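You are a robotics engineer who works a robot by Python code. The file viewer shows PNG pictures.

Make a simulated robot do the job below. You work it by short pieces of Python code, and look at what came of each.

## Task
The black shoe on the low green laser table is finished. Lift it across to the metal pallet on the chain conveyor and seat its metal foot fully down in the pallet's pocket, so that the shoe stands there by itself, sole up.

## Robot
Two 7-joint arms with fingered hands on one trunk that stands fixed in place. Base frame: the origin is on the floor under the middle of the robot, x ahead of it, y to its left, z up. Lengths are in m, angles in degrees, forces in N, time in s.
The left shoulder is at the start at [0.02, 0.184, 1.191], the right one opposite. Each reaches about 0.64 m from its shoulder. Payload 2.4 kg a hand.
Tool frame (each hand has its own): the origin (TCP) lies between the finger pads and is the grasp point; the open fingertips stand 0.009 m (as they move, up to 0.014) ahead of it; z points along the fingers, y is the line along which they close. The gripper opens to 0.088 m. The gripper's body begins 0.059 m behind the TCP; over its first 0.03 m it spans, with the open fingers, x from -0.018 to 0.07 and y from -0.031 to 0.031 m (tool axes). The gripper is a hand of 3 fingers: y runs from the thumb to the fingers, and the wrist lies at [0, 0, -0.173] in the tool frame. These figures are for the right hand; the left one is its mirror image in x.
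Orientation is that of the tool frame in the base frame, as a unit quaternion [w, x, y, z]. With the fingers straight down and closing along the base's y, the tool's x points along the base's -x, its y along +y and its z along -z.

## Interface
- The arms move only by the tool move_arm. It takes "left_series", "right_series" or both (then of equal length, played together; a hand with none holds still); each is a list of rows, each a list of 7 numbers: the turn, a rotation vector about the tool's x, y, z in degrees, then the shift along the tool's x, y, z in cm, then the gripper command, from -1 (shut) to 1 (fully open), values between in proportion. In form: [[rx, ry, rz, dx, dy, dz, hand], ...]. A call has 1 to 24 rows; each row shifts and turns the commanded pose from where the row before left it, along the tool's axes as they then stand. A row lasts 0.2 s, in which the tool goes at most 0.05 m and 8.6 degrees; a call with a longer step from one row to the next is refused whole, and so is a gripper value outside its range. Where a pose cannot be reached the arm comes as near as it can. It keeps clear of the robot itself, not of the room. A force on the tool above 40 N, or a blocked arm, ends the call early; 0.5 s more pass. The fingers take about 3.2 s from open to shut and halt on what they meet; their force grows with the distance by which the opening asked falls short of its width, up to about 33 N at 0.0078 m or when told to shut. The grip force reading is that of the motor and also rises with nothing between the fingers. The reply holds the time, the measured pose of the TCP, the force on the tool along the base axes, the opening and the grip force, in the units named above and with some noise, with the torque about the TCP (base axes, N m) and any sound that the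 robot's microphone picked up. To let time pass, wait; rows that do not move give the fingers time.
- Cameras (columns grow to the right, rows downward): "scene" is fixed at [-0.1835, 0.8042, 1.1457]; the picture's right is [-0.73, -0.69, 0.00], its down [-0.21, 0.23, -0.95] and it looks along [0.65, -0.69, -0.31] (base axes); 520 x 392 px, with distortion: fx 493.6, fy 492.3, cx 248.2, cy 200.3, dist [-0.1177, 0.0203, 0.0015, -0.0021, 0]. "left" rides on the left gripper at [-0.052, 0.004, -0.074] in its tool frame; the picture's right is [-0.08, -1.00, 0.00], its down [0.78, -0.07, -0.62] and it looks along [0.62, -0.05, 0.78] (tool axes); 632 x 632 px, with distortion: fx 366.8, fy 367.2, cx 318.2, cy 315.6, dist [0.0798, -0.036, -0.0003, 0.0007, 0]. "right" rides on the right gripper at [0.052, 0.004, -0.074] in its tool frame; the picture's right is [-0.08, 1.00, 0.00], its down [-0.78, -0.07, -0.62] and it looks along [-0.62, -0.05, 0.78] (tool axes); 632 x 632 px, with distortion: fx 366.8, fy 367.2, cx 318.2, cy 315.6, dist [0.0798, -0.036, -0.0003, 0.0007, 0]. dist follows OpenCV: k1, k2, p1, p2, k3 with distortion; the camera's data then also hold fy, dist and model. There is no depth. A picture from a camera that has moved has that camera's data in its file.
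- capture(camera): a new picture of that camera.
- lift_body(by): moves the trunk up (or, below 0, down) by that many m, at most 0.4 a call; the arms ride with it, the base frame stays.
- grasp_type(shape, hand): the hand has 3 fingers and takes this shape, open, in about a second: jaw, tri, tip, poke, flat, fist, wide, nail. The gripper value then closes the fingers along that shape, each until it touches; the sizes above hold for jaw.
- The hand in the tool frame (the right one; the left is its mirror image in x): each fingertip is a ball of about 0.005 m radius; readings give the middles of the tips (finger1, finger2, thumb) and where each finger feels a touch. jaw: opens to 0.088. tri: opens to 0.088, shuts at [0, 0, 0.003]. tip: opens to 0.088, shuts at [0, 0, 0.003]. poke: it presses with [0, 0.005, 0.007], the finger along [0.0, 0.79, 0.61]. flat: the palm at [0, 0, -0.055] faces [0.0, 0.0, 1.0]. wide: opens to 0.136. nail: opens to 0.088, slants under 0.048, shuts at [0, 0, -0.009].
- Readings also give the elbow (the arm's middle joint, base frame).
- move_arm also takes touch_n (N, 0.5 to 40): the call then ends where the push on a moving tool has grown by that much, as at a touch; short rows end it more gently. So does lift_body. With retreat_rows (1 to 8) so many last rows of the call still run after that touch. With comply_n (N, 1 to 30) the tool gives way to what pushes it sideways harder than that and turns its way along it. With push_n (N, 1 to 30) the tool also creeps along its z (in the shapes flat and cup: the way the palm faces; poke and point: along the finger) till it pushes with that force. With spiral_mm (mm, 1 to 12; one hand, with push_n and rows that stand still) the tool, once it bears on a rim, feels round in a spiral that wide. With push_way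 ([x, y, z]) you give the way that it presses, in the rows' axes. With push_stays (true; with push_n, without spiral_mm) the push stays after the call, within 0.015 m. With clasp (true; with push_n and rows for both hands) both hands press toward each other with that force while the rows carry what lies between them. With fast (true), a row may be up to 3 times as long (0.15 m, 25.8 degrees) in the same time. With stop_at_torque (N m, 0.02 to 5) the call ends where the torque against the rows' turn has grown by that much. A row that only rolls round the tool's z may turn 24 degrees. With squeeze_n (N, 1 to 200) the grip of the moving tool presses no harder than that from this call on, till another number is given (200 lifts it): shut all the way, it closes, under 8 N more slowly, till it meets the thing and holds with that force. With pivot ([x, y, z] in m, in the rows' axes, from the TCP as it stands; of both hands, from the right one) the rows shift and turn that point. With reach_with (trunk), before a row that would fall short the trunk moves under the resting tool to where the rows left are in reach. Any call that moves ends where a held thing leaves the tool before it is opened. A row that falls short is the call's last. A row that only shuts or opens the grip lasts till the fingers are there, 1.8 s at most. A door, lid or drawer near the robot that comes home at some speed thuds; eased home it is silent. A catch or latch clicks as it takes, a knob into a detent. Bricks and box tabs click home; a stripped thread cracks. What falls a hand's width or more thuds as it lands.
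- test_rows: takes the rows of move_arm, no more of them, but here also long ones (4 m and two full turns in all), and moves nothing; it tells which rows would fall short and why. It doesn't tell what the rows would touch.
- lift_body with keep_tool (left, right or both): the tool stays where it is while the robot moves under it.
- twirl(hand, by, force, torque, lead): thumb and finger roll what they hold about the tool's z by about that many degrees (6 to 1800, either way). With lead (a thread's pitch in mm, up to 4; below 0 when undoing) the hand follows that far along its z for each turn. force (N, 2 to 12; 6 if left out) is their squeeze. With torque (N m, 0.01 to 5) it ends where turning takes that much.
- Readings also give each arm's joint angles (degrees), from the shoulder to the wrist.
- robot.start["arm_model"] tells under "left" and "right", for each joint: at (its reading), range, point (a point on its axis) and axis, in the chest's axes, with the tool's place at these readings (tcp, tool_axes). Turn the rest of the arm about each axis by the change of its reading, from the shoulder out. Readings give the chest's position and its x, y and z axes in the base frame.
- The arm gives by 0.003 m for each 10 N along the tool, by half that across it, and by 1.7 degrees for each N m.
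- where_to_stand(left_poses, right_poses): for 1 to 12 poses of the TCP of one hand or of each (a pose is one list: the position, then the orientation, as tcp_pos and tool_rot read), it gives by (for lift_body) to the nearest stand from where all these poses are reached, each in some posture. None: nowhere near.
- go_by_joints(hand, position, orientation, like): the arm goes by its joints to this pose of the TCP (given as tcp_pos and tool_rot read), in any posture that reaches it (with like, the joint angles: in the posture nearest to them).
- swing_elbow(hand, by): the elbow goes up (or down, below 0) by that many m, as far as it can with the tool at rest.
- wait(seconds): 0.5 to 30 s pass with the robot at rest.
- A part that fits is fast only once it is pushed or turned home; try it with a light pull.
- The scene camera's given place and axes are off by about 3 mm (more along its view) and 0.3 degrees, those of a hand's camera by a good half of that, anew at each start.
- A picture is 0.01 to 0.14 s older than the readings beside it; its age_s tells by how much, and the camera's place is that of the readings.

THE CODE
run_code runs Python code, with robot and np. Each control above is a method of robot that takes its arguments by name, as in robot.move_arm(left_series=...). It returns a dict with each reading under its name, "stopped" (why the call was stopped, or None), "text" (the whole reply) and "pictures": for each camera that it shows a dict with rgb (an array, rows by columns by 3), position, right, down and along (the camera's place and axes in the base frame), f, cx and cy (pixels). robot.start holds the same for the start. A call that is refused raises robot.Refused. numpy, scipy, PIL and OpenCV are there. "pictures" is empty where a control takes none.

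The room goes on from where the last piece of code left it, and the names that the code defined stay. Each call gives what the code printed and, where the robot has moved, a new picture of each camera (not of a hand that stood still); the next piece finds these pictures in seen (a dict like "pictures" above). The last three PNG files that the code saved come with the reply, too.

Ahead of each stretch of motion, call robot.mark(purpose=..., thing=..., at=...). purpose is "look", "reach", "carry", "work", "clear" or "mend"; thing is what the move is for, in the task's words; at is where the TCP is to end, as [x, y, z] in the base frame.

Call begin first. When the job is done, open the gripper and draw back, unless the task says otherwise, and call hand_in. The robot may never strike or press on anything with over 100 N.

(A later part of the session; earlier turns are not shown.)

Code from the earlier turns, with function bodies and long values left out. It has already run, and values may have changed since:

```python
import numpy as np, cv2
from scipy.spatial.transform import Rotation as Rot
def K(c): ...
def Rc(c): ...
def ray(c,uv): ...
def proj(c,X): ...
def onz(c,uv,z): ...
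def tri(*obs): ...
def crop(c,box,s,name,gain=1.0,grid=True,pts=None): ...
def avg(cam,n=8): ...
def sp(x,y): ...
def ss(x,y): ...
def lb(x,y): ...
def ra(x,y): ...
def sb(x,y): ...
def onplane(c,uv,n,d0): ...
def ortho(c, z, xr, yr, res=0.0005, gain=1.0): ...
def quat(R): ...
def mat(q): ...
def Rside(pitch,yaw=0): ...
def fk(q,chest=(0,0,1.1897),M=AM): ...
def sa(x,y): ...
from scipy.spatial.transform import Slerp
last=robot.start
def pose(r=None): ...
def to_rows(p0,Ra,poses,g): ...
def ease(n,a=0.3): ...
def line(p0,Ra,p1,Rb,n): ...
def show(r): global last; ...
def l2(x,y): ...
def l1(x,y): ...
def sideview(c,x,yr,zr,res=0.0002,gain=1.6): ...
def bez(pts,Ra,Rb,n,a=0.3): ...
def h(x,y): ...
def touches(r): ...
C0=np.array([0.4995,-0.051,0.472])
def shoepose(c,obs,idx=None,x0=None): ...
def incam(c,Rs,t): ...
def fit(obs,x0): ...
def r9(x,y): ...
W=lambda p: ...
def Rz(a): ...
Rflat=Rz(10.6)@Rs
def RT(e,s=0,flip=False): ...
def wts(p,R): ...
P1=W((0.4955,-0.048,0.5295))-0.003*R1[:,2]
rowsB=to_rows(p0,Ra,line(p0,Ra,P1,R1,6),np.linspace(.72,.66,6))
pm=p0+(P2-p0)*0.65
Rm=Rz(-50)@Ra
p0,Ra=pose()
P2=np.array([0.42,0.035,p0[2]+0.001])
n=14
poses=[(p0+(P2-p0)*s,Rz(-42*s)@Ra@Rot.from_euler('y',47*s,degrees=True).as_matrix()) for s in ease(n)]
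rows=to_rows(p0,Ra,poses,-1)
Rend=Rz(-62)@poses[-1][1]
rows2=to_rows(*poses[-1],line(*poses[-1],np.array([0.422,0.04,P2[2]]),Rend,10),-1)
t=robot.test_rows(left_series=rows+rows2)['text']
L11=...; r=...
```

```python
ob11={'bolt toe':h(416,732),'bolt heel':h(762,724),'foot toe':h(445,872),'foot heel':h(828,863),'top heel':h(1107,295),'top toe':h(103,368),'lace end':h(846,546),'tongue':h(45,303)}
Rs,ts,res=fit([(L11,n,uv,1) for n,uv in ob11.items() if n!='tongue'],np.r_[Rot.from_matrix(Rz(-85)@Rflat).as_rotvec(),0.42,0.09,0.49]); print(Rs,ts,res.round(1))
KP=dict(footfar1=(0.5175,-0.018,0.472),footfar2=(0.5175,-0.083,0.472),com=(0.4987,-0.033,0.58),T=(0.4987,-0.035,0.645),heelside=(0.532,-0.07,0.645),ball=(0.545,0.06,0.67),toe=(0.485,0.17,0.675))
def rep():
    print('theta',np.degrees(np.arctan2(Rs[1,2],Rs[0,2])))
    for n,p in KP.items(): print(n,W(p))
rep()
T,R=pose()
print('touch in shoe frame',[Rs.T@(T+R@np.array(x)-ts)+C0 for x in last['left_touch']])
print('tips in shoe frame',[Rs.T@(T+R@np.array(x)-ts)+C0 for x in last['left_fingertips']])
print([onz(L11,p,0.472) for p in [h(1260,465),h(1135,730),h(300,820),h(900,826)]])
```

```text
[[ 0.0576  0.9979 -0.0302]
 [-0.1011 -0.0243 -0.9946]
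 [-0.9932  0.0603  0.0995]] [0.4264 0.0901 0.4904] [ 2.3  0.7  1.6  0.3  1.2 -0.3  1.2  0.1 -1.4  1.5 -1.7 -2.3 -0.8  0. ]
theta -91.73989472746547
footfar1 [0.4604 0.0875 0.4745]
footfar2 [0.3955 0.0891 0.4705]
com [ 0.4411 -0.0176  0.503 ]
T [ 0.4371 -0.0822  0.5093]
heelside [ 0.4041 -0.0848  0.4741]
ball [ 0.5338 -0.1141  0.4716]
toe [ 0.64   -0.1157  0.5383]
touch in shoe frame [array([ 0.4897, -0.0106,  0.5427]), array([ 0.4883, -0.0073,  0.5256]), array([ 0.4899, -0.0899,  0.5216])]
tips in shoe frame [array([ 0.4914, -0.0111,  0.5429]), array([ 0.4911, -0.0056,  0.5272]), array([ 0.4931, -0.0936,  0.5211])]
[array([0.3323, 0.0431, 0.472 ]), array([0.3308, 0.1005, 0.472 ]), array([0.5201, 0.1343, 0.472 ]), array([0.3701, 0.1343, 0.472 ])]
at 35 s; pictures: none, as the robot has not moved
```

```python
KP['T']=(0.4987,-0.031,0.645)
p0,Ra=pose()
d=-157-(-91.7)-1.0
Tnow=W(KP['T']); Tt=np.array([0.320,-0.012,Tnow[2]])
P3=Tt+Rz(d+1.0)@(p0-Tnow); print(P3)
rows=to_rows(p0,Ra,line(p0,Ra,P3,Rz(d)@Ra,16),-1)
t=robot.test_rows(left_series=rows)['text'];print(t)
if t.startswith('every'):
    robot.mark(purpose='mend',thing='black shoe',at=[float(x) for x in P3])
    r=robot.move_arm(left_series=rows); show(r); touches(r)
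    L12=avg('left',3); crop(L12,(0,0,632,632),2,'a.png',1.3)
    R12=avg('right',3); crop(R12,(0,0,632,632),2,'b.png',1.3)
```

```text
[0.419  0.0559 0.5058]
every row is in reach
left fingertips at the last pose, as now bent (base frame): [[0.419, 0.01, 0.508], [0.435, 0.011, 0.506], [0.41, 0.094, 0.5]]
stopped: None
time_s: 37.9
left_tcp_pos: [0.4196, 0.0557, 0.5069]
left_tool_rot: [0.035, 0.993, 0.115, 0.017]
left_contact_force: [1.1, -1.5, 1.5]
left_torque: [-0.66, 0.13, 0.73]
left_gripper_width: 0.0721
left_grip_force: 32.8
left_shape: wide
left_fingertips: [[-0.008, 0.0461, 0.0025], [0.0077, 0.0481, 0.0029], [-0.0003, -0.0397, 0.0038]]
left_touch: [[-0.0078, 0.0447, 0.0], [0.0084, 0.0455, 0.0005], [0.0002, -0.0351, 0.0007]]
left_joint angles: [101.9, -5.1, 24.2, 61.3, -29.5, -42.2, -44.8]
left_elbow: [0.258, 0.1535, 0.8151]
left joints allow a turn about the tool's z of: [140.0, -240.0]
trunk travel left (down, up): [-0.004, 0.826]
chest position: [-0.0001, 0.0001, 0.79]
chest axes: [[1.0, -0.0001, -0.0004], [0.0001, 1.0, 0.0001], [0.0004, -0.0001, 1.0]]
touch [array([0.4222, 0.0105, 0.51  ]), array([0.4381, 0.0134, 0.51  ]), array([0.4119, 0.0898, 0.5036])]
tips [array([0.4224, 0.0089, 0.5076]), array([0.4381, 0.0106, 0.5077]), array([0.4105, 0.0939, 0.5002])]
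at 38 s; pictures: scene, left, a.png, b.png
```

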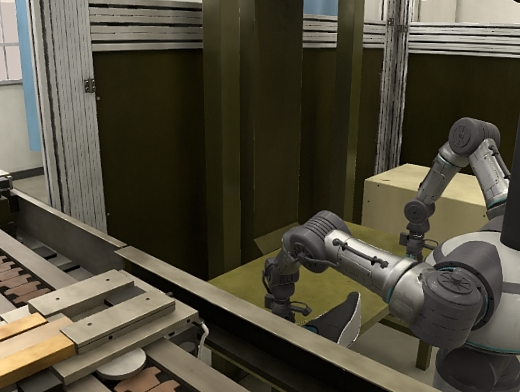

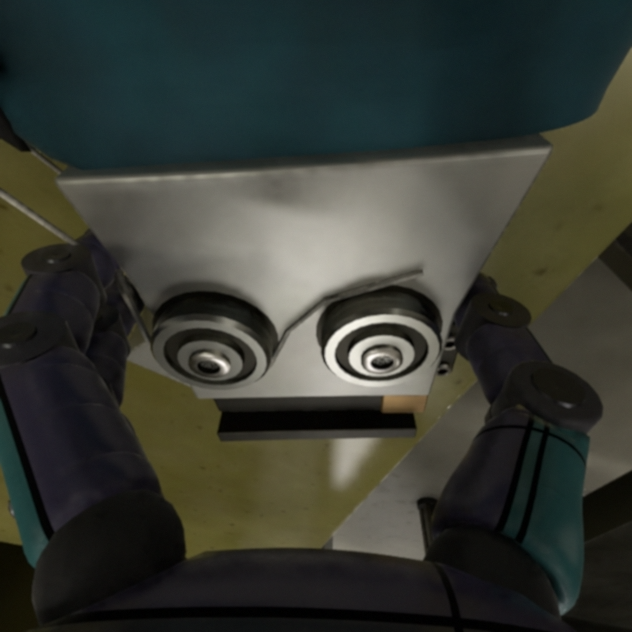

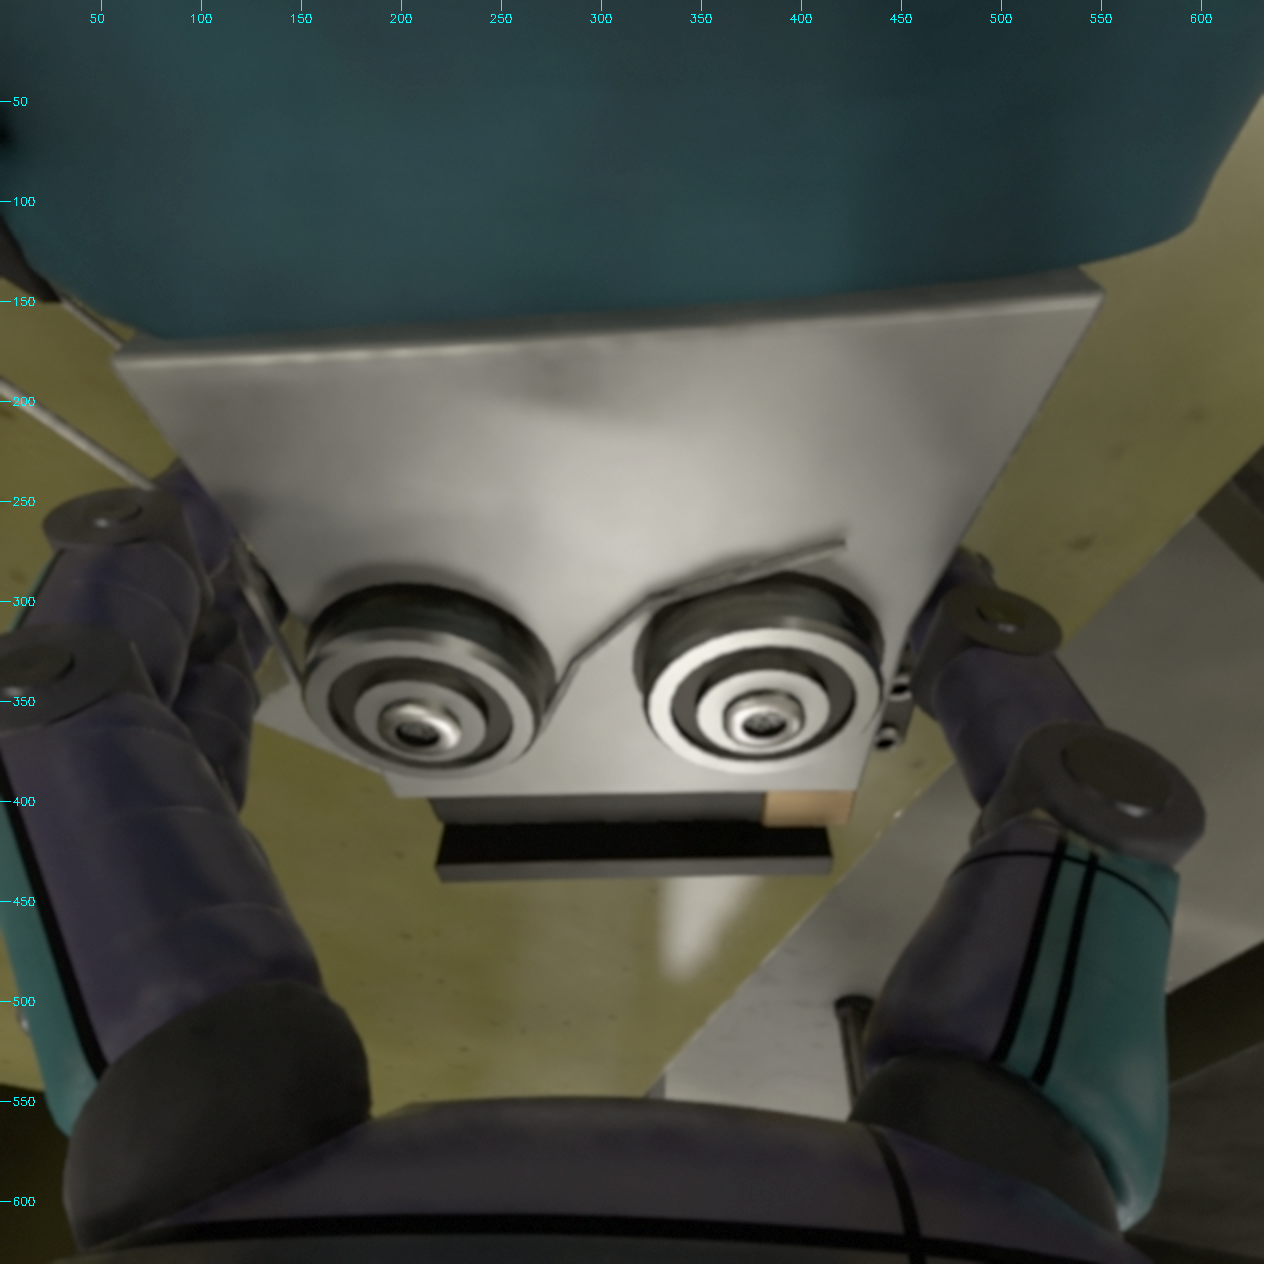

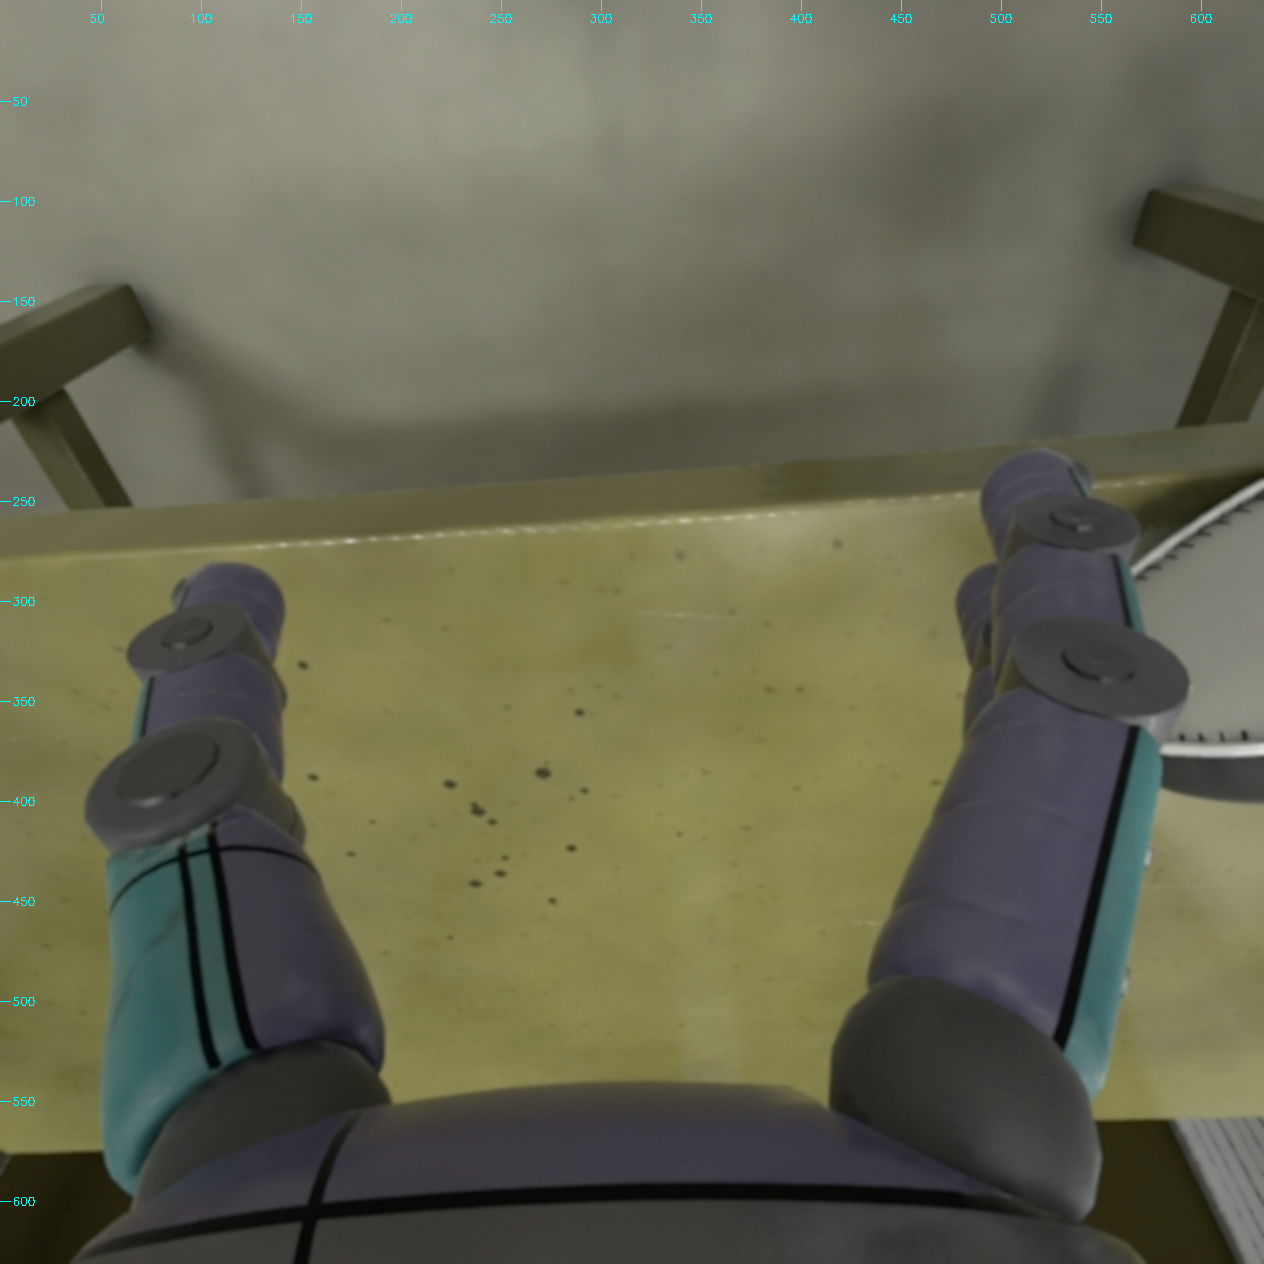

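```python
ob12={'bolt toe':h(415,732),'bolt heel':h(764,724),'foot toe':h(443,882),'foot heel':h(830,873),'top heel':h(1105,294),'top toe':h(112,360),'lace end':h(845,542)}
Rs,ts,res=fit([(L12,n,uv,1) for n,uv in ob12.items()],np.r_[Rot.from_matrix(Rz(-157)@Rflat).as_rotvec(),0.47,0.07,0.49]); print(Rs,ts,res.round(1)); rep()
print(onz(R12,h(1264,477),0.478),onz(R12,h(1133,570),0.49))
S12=avg('scene',6)
crop(S12,(280,270,400,360),10,'a.png',1.5,pts=proj(S12,[W(p) for p in [(0.485,0.17,0.675),(0.46,0.06,0.685),(0.471,-0.03,0.67),(0.54,0.06,0.685),(0.472,-0.08,0.667)]])-[1.5,1.3])
RTg=Rs@RT(53,8); PT=W(KP['T'])-0.003*RTg[:,2]; print(PT,RTg)
pre=PT-0.05*RTg[:,2]
p0,Ra=pose()
print(np.degrees(Rot.from_matrix(Ra.T@RTg).magnitude()), wts(pre,RTg),wts(PT,RTg))
```

```text
[[-0.068   0.3734 -0.9252]
 [-0.0844 -0.9262 -0.3675]
 [-0.9941  0.0531  0.0945]] [0.469  0.0714 0.4915] [ 2.7  0.5  1.2  0.7  0.8 -0.8  0.9  0.2 -2.   0.6 -1.7 -2.3  0.2  1.2]
theta -158.33371237553158
footfar1 [0.4801 0.0393 0.4754]
footfar2 [0.4558 0.0996 0.4719]
com [0.3758 0.0151 0.5035]
T [ 0.3164 -0.0106  0.5097]
heelside [0.2996 0.0227 0.4746]
ball [ 0.3241 -0.108   0.4709]
toe [ 0.3647 -0.2066  0.5369]
[ 0.3269 -0.1438  0.478 ] [ 0.3447 -0.1756  0.49  ]
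[ 0.3136 -0.0098  0.5103] [[ 0.2586  0.2015  0.9447]
 [ 0.9609  0.0469 -0.273 ]
 [-0.0993  0.9784 -0.1815]]
96.3214838629398 0.0 0.0
at 38 s; pictures: scene, a.png
```

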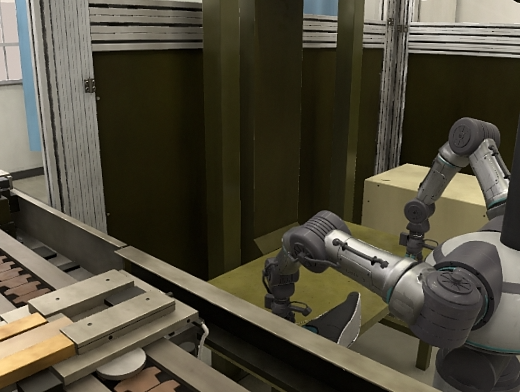

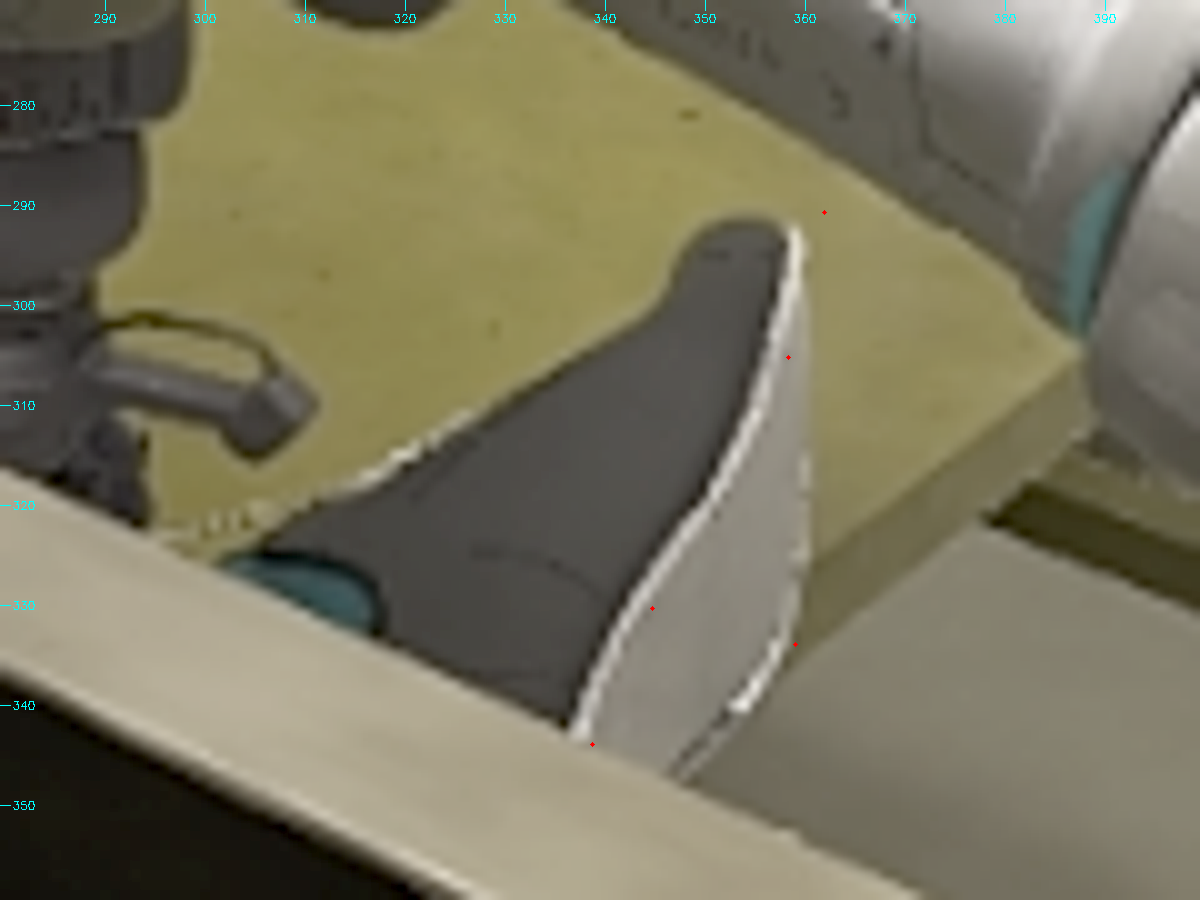

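```python
from scipy.spatial import ConvexHull
shoe_pts=np.array([(x,y,z) for x,y,z in [(0.48,-0.018,0.472),(0.48,-0.084,0.472),(0.518,-0.018,0.472),(0.518,-0.084,0.472),(0.472,-0.015,0.52),(0.472,-0.09,0.52),(0.465,-0.1,0.6),(0.533,-0.1,0.6),(0.465,-0.11,0.668),(0.533,-0.11,0.668),(0.5,-0.126,0.668),(0.5,-0.122,0.59),(0.455,0.06,0.688),(0.547,0.06,0.688),(0.455,0.06,0.63),(0.547,0.06,0.64),(0.47,0.175,0.68),(0.50,0.175,0.68),(0.485,0.17,0.645)]])
HE=ConvexHull(shoe_pts).equations
def handpts(yt=0.06):
    return np.array([(-0.008,yt,0),(0.008,yt,0),(0,-yt,0),(0,0.04,-0.035),(0,-0.04,-0.035),(-0.065,0,-0.072),(0.018,0.03,-0.06),(0.018,-0.03,-0.06),(-0.018,0.03,-0.06),(-0.018,-0.03,-0.06)])
def clear(p,R,yt=0.06):
    X=(handpts(yt)@R.T+p-ts)@Rs+C0
    return (X@HE[:,:3].T+HE[:,3]).max(1).min()-0.006
p0,Ra=pose()
pre=PT-0.058*RTg[:,2]
n=20
pp=bez([p0,p0+[0,0,0.13],[0.33,0.035,0.65],[0.245,0.008,0.66],pre],Ra,Ra,n,0.2)
sl=Slerp([0,1+1e-9],Rot.from_matrix([Ra,RTg])); ss_=np.r_[0,0,0,ease(n-3,0.2)]
pp=[(p,sl(s).as_matrix()) for (p,_),s in zip(pp,ss_)]
for p,R in pp: print(p,round(clear(p,R),3),p-0.173*R[:,2])
rows=[[0,0,0,0,0,0,0.62]]+to_rows(p0,Ra,pp,0.62)
print(np.abs(np.array(rows)).max(0), np.linalg.norm(np.array(rows)[:,:3],axis=1).max())
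print(robot.test_rows(left_series=rows+to_rows(pre,RTg,[(PT,RTg)],.6))['text'])
```

```text
[0.4196 0.0557 0.5095] -0.024 [0.4124 0.067  0.682 ]
[0.4194 0.0556 0.5172] -0.017 [0.4122 0.067  0.6897]
[0.4184 0.0554 0.5301] -0.004 [0.4112 0.0668 0.7026]
[0.4156 0.0548 0.548 ] 0.013 [0.4066 0.068  0.7202]
[0.4098 0.0534 0.5678] 0.032 [0.3955 0.0722 0.7392]
[0.401  0.0512 0.5863] 0.044 [0.3774 0.0788 0.7554]
[0.3888 0.0481 0.6027] 0.052 [0.3521 0.0867 0.7673]
[0.3736 0.0442 0.6161] 0.056 [0.3235 0.0923 0.7745]
[0.356  0.0395 0.6259] 0.057 [0.2923 0.0957 0.7765]
[0.3369 0.0342 0.6315] 0.055 [0.2595 0.0969 0.773 ]
[0.3171 0.0285 0.6325] 0.049 [0.2264 0.096  0.7635]
[0.2979 0.0227 0.628 ] 0.038 [0.1942 0.0931 0.7473]
[0.2811 0.0172 0.6174] 0.021 [0.1652 0.0888 0.724 ]
[0.2689 0.0128 0.6014] 0.024 [0.1415 0.0836 0.6947]
[0.2616 0.0097 0.5824] 0.028 [0.1238 0.078  0.6616]
[0.2582 0.0077 0.5621] 0.028 [0.1111 0.0716 0.627 ]
[0.2575 0.0067 0.544 ] 0.027 [0.1024 0.0645 0.5945]
[0.258  0.0062 0.5311] 0.024 [0.0979 0.0585 0.5709]
[0.2586 0.0061 0.5234] 0.023 [0.0959 0.0546 0.5569]
[0.2588 0.006  0.5208] 0.022 [0.0954 0.0533 0.5522]
[5.1    2.8587 3.954  1.8729 1.8734 1.9906 0.62  ] 7.058039758760834
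left hand would fall short: row 14, 15, 16, 17, 19, 20, 21 (row 14: joint 4 at its end (1 is at the shoulder); short by 0.015 m and 5.0 degrees; another posture of the arm reaches the last pose; with reach_with the robot looks for a place from which the rows are in reach)
left fingertips at the last pose, as now bent (base frame): [[0.318, -0.013, 0.553], [0.324, 0.002, 0.554], [0.306, -0.008, 0.469]]
at 38 s; pictures: scene
```

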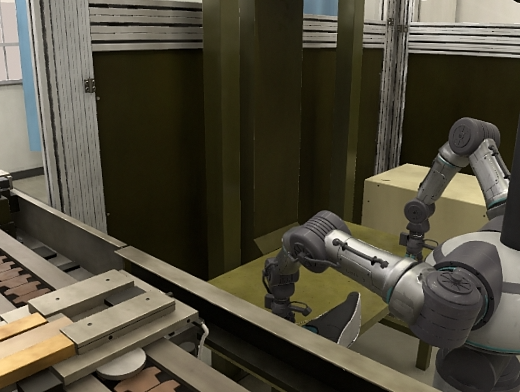

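```python
p0,Ra=pose()
robot.mark(purpose='mend',thing='black shoe',at=[float(x) for x in p0+[0,0,0.12]])
r=robot.move_arm(left_series=[[0,0,0,0,0,0,0.62]]); show(r)
if r['left_gripper_width']>0.1 and not any(r.get('left_touch') or []):
    r=robot.lift_body(by=0.12); show(r)
L13=avg('left',3); crop(L13,(0,0,632,632),2,'a.png',1.3)
```

```text
stopped: None
time_s: 40.2
left_tcp_pos: [0.4161, 0.0574, 0.5077]
left_tool_rot: [0.022, 0.995, 0.096, 0.013]
left_contact_force: [-1.6, 6.1, 2.8]
left_mean force: [-0.33, 3.99, 5.72]
left_torque: [0.12, 0.36, -0.12]
left_gripper_width: 0.1081
left_grip_force: 0.0
left_shape: wide
left_fingertips: [[-0.008, 0.0562, -0.0014], [0.0082, 0.0615, -0.004], [0.0001, -0.0608, -0.0041]]
left_touch: [[-0.0067, 0.0572, -0.005], -, -]
left_joint angles: [101.8, -5.4, 24.1, 60.7, -30.2, -44.0, -46.5]
left_elbow: [0.2553, 0.151, 0.8134]
left joints allow a turn about the tool's z of: [140.0, -240.0]
trunk travel left (down, up): [-0.004, 0.826]
chest position: [-0.0003, 0.0003, 0.79]
chest axes: [[1.0, -0.0002, -0.0001], [0.0002, 1.0, -0.0002], [0.0001, 0.0002, 1.0]]
at 40 s; pictures: scene, left, a.png
```

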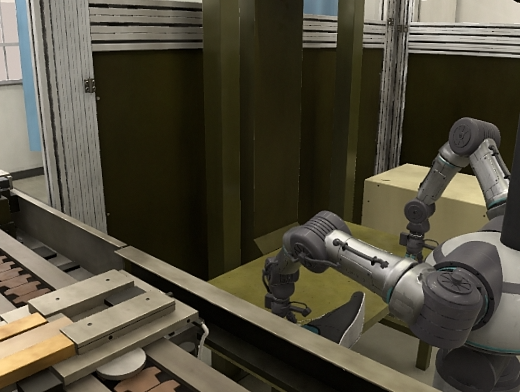

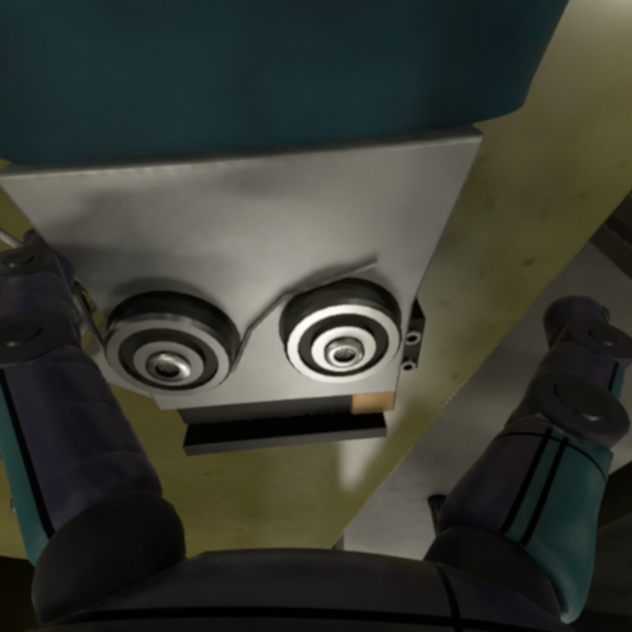

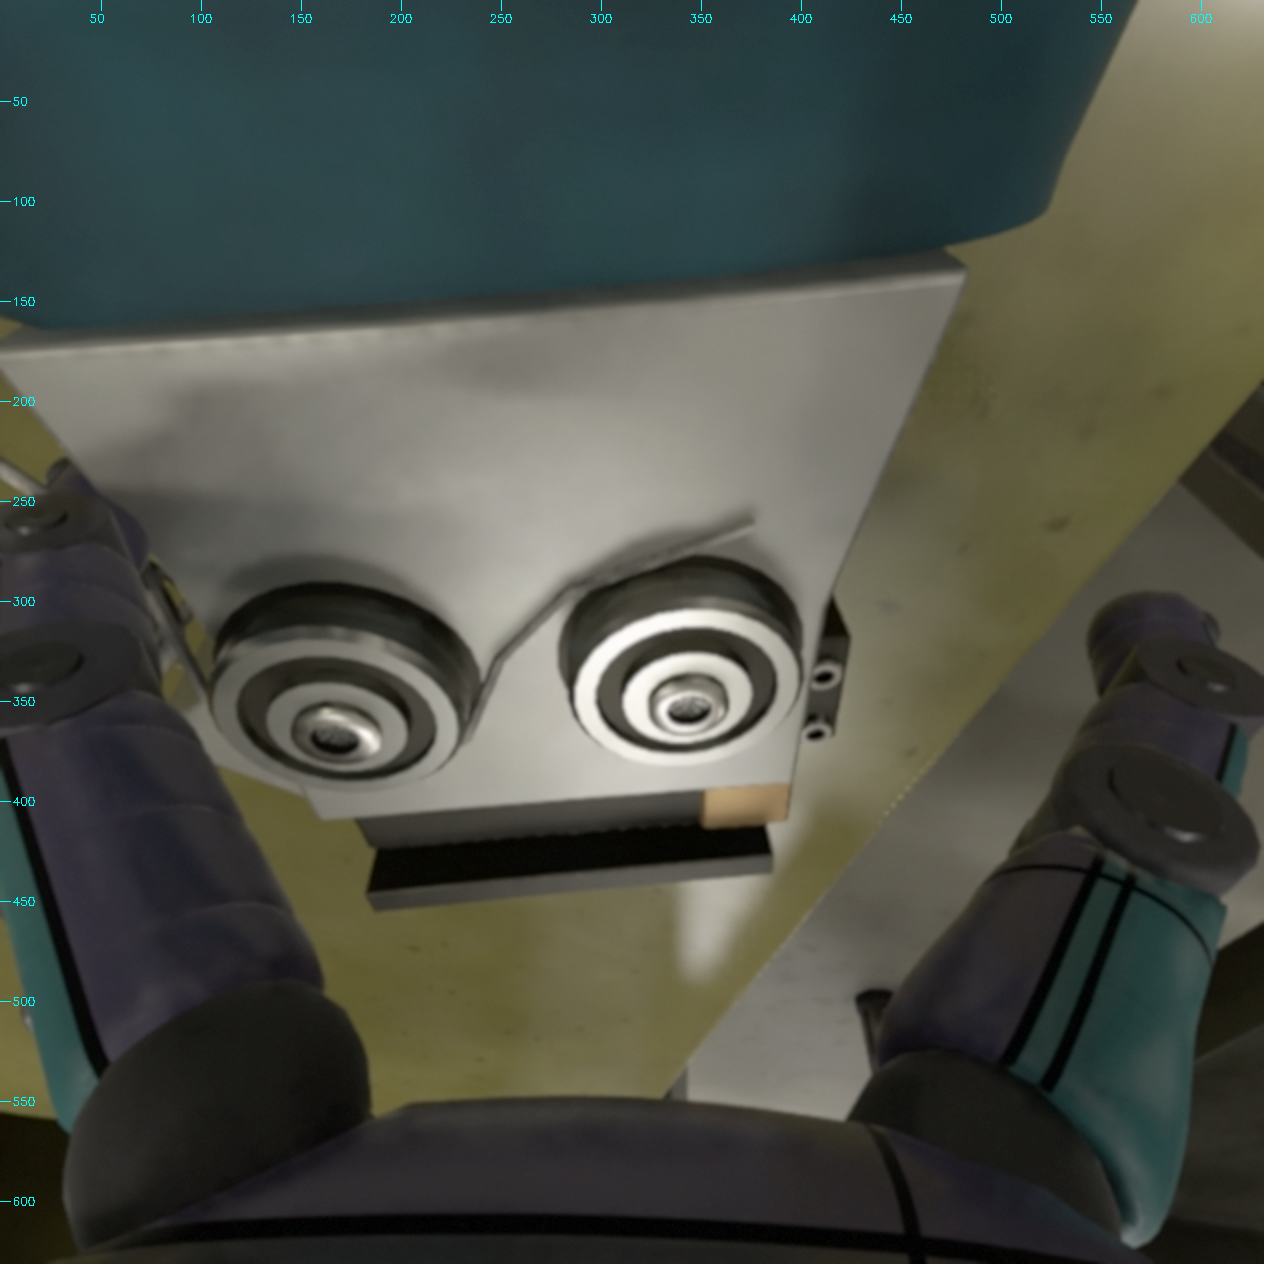

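```python
ob13={'bolt toe':h(333,738),'bolt heel':h(689,710),'foot toe':h(376,912),'foot heel':h(772,871),'top heel':h(966,272),'lace end':h(752,526)}
Rs,ts,res=fit([(L13,n,uv,1) for n,uv in ob13.items()],np.r_[Rot.from_matrix(Rs).as_rotvec(),ts]); print(Rs,ts,res.round(1)); rep()
T,R=pose()
print('touch in shoe frame',[Rs.T@(T+R@np.array(x)-ts)+C0 for x in last['left_touch'] if x])
print('tips in shoe frame',[Rs.T@(T+R@np.array(x)-ts)+C0 for x in last['left_fingertips']])
S13=avg('scene',6); a=S13['rgb'].copy();a[...,0]=S12['rgb'][...,0]
crop(a,(280,270,400,360),10,'a.png',1.5)
R13=avg('right',3); a=R13['rgb'].copy();a[...,0]=R12['rgb'][...,0]; crop(a,(450,180,632,430),4,'b.png',1.3)
```

```text
[[-0.0061  0.33   -0.944 ]
 [-0.1187 -0.9375 -0.327 ]
 [-0.9929  0.11    0.0449]] [0.4722 0.0617 0.4939] [ 0.5  0.8  0.3  0.7 -0.7 -1.1 -0.2  0.6 -0.6 -0.3  0.5 -0.7]
theta -160.89408813631053
footfar1 [0.483  0.0287 0.4796]
footfar2 [0.4615 0.0896 0.4725]
com [0.3762 0.0097 0.5015]
T [ 0.3155 -0.0135  0.5047]
heelside [0.3024 0.0191 0.4673]
ball [ 0.3217 -0.1125  0.4698]
toe [ 0.3536 -0.2101  0.5417]
touch in shoe frame [array([ 0.486 , -0.0081,  0.5421])]
tips in shoe frame [array([ 0.4895, -0.0095,  0.543 ]), array([ 0.4865, -0.0018,  0.5279]), array([ 0.4783, -0.1237,  0.5185])]
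at 40 s; pictures: a.png, b.png
```

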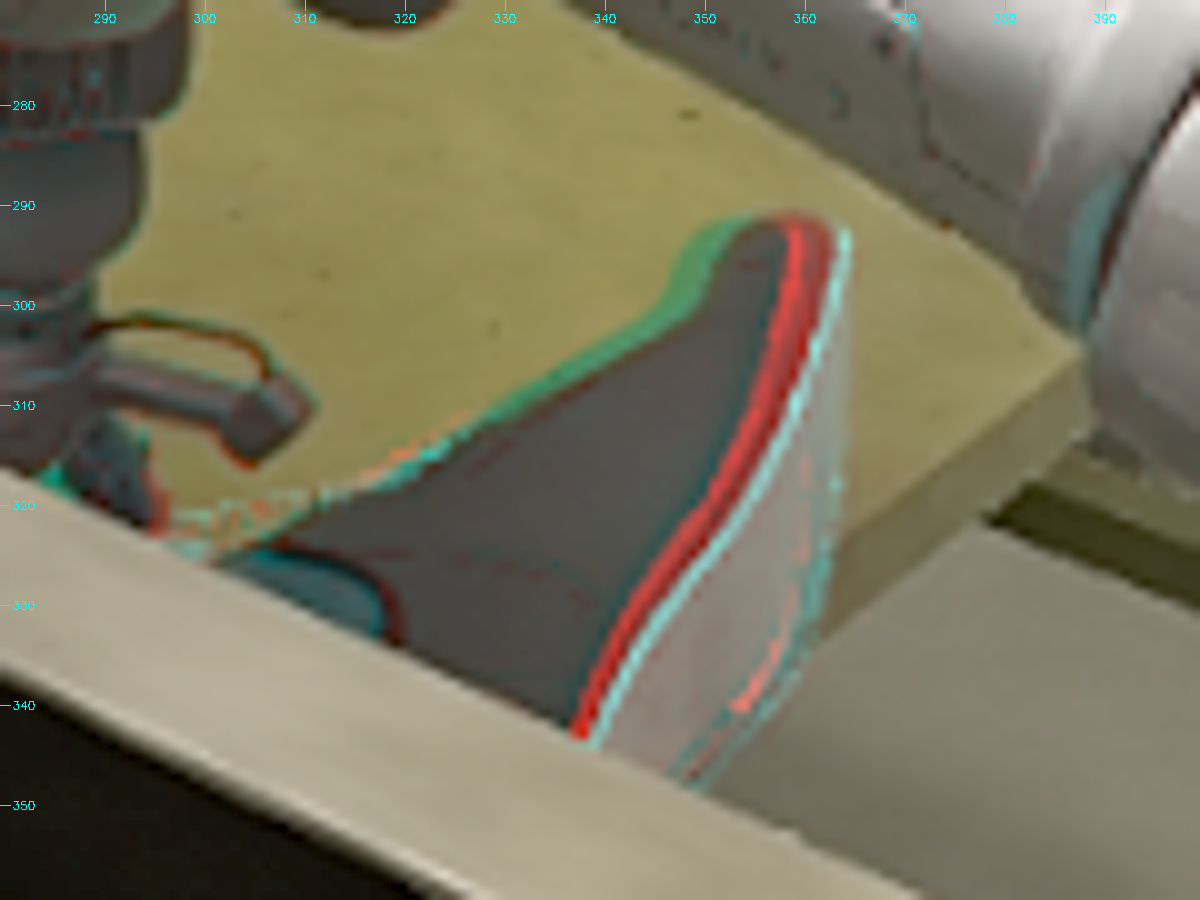

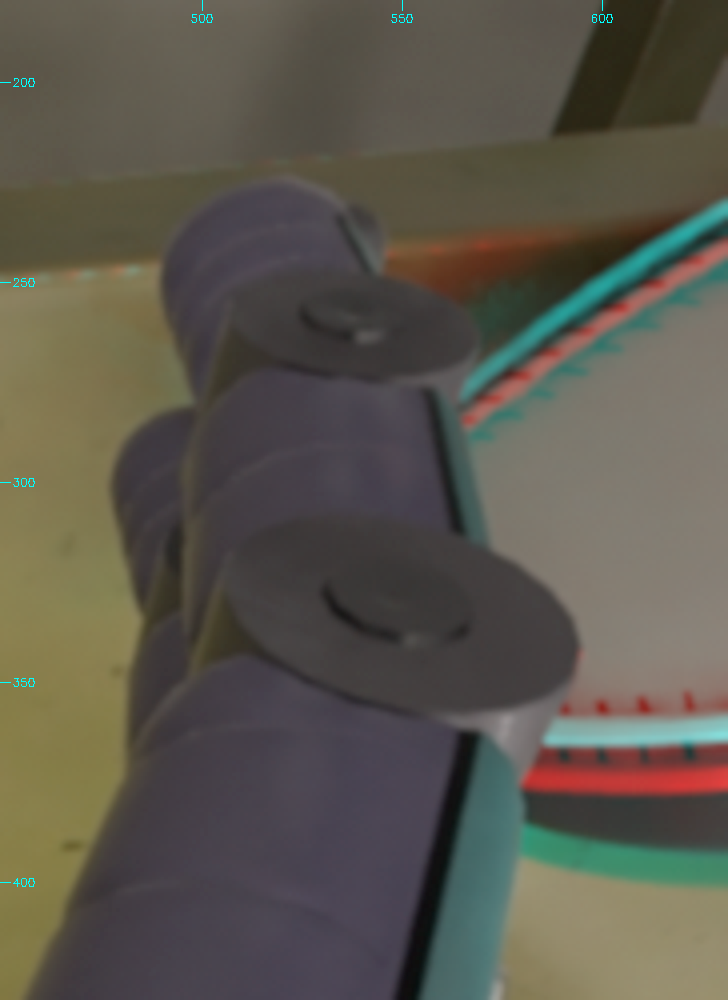

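```python
p0,Ra=pose()
robot.mark(purpose='mend',thing='black shoe',at=[float(x) for x in p0+[0,0.012,0.14]])
r=robot.move_arm(left_series=[[0,0,0,-0.05,-0.3,-0.35,0.62],[0,0,0,0,-0.35,-0.55,0.62],[0,0,0,0,-0.3,-0.6,0.62],[0,0,0,0,-0.1,-0.5,0.62]],touch_n=8); show(r); touches(r)
```

```text
stopped: None
time_s: 41.6
left_tcp_pos: [0.4136, 0.0672, 0.526]
left_tool_rot: [0.026, 0.994, 0.1, 0.018]
left_contact_force: [0.5, 0.1, -0.7]
left_torque: [0.02, -0.03, 0.01]
left_gripper_width: 0.1107
left_grip_force: 0.0
left_shape: wide
left_fingertips: [[-0.008, 0.0604, -0.0035], [0.008, 0.0598, -0.0031], [0.0001, -0.0608, -0.0041]]
left_joint angles: [107.2, -3.2, 23.9, 67.6, -30.1, -42.0, -45.7]
left_elbow: [0.2534, 0.1615, 0.839]
left joints allow a turn about the tool's z of: [140.0, -250.0]
trunk travel left (down, up): [-0.004, 0.826]
chest position: [-0.0002, 0.0001, 0.79]
chest axes: [[1.0, 0.0, -0.0003], [0.0, 1.0, 0.0001], [0.0003, -0.0001, 1.0]]
touch []
tips [array([0.4176, 0.0067, 0.5326]), array([0.4332, 0.0104, 0.5326]), array([0.4015, 0.1269, 0.5267])]
at 42 s; pictures: scene, left
```

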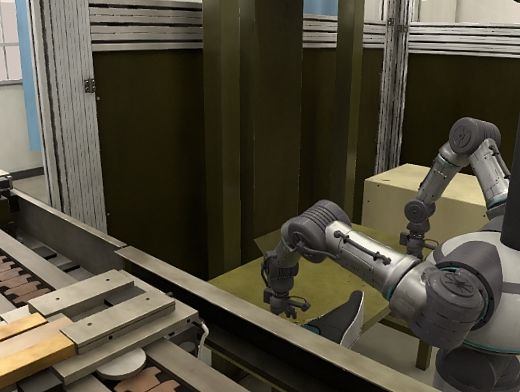

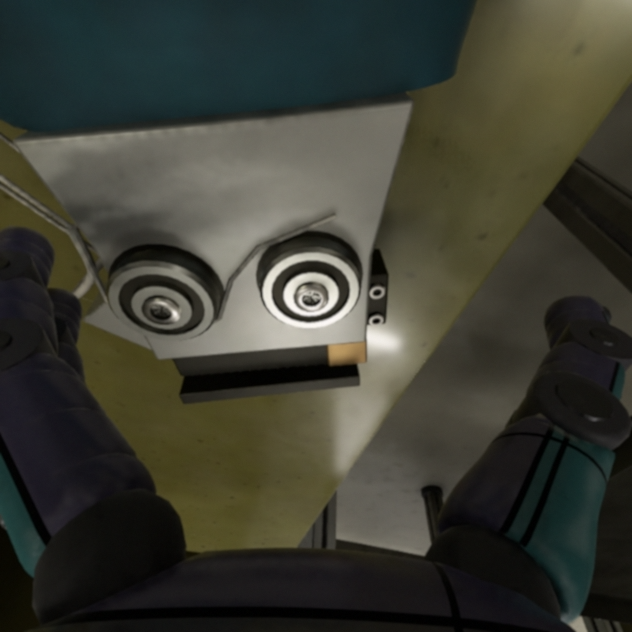

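```python
L14=avg('left',3); crop(L14,(0,0,632,632),2,'a.png',1.3)
r=robot.lift_body(by=0.12); show(r)
L15=avg('left',3); R15=avg('right',3); S15=avg('scene',6)
crop(R15,(400,100,632,400),4,'b.png',1.3)
```

```text
stopped: None
time_s: 43.6
left_tcp_pos: [0.4146, 0.0674, 0.6461]
left_tool_rot: [0.026, 0.994, 0.1, 0.018]
left_contact_force: [-0.4, 0.2, -0.1]
left_torque: [0.0, 0.02, 0.02]
left_gripper_width: 0.1107
left_grip_force: 0.1
left_shape: wide
left_fingertips: [[-0.0077, 0.0611, -0.0034], [0.008, 0.0598, -0.0031], [0.0001, -0.0608, -0.0041]]
left_joint angles: [106.9, -2.8, 24.8, 67.4, -31.5, -42.5, -45.0]
left_elbow: [0.253, 0.1632, 0.9581]
trunk travel left (down, up): [-0.124, 0.706]
chest position: [0.0003, -0.0006, 0.9099]
chest axes: [[1.0, 0.0, -0.0002], [0.0, 1.0, 0.0001], [0.0002, -0.0001, 1.0]]
at 44 s; pictures: scene, right, left, a.png, b.png
```

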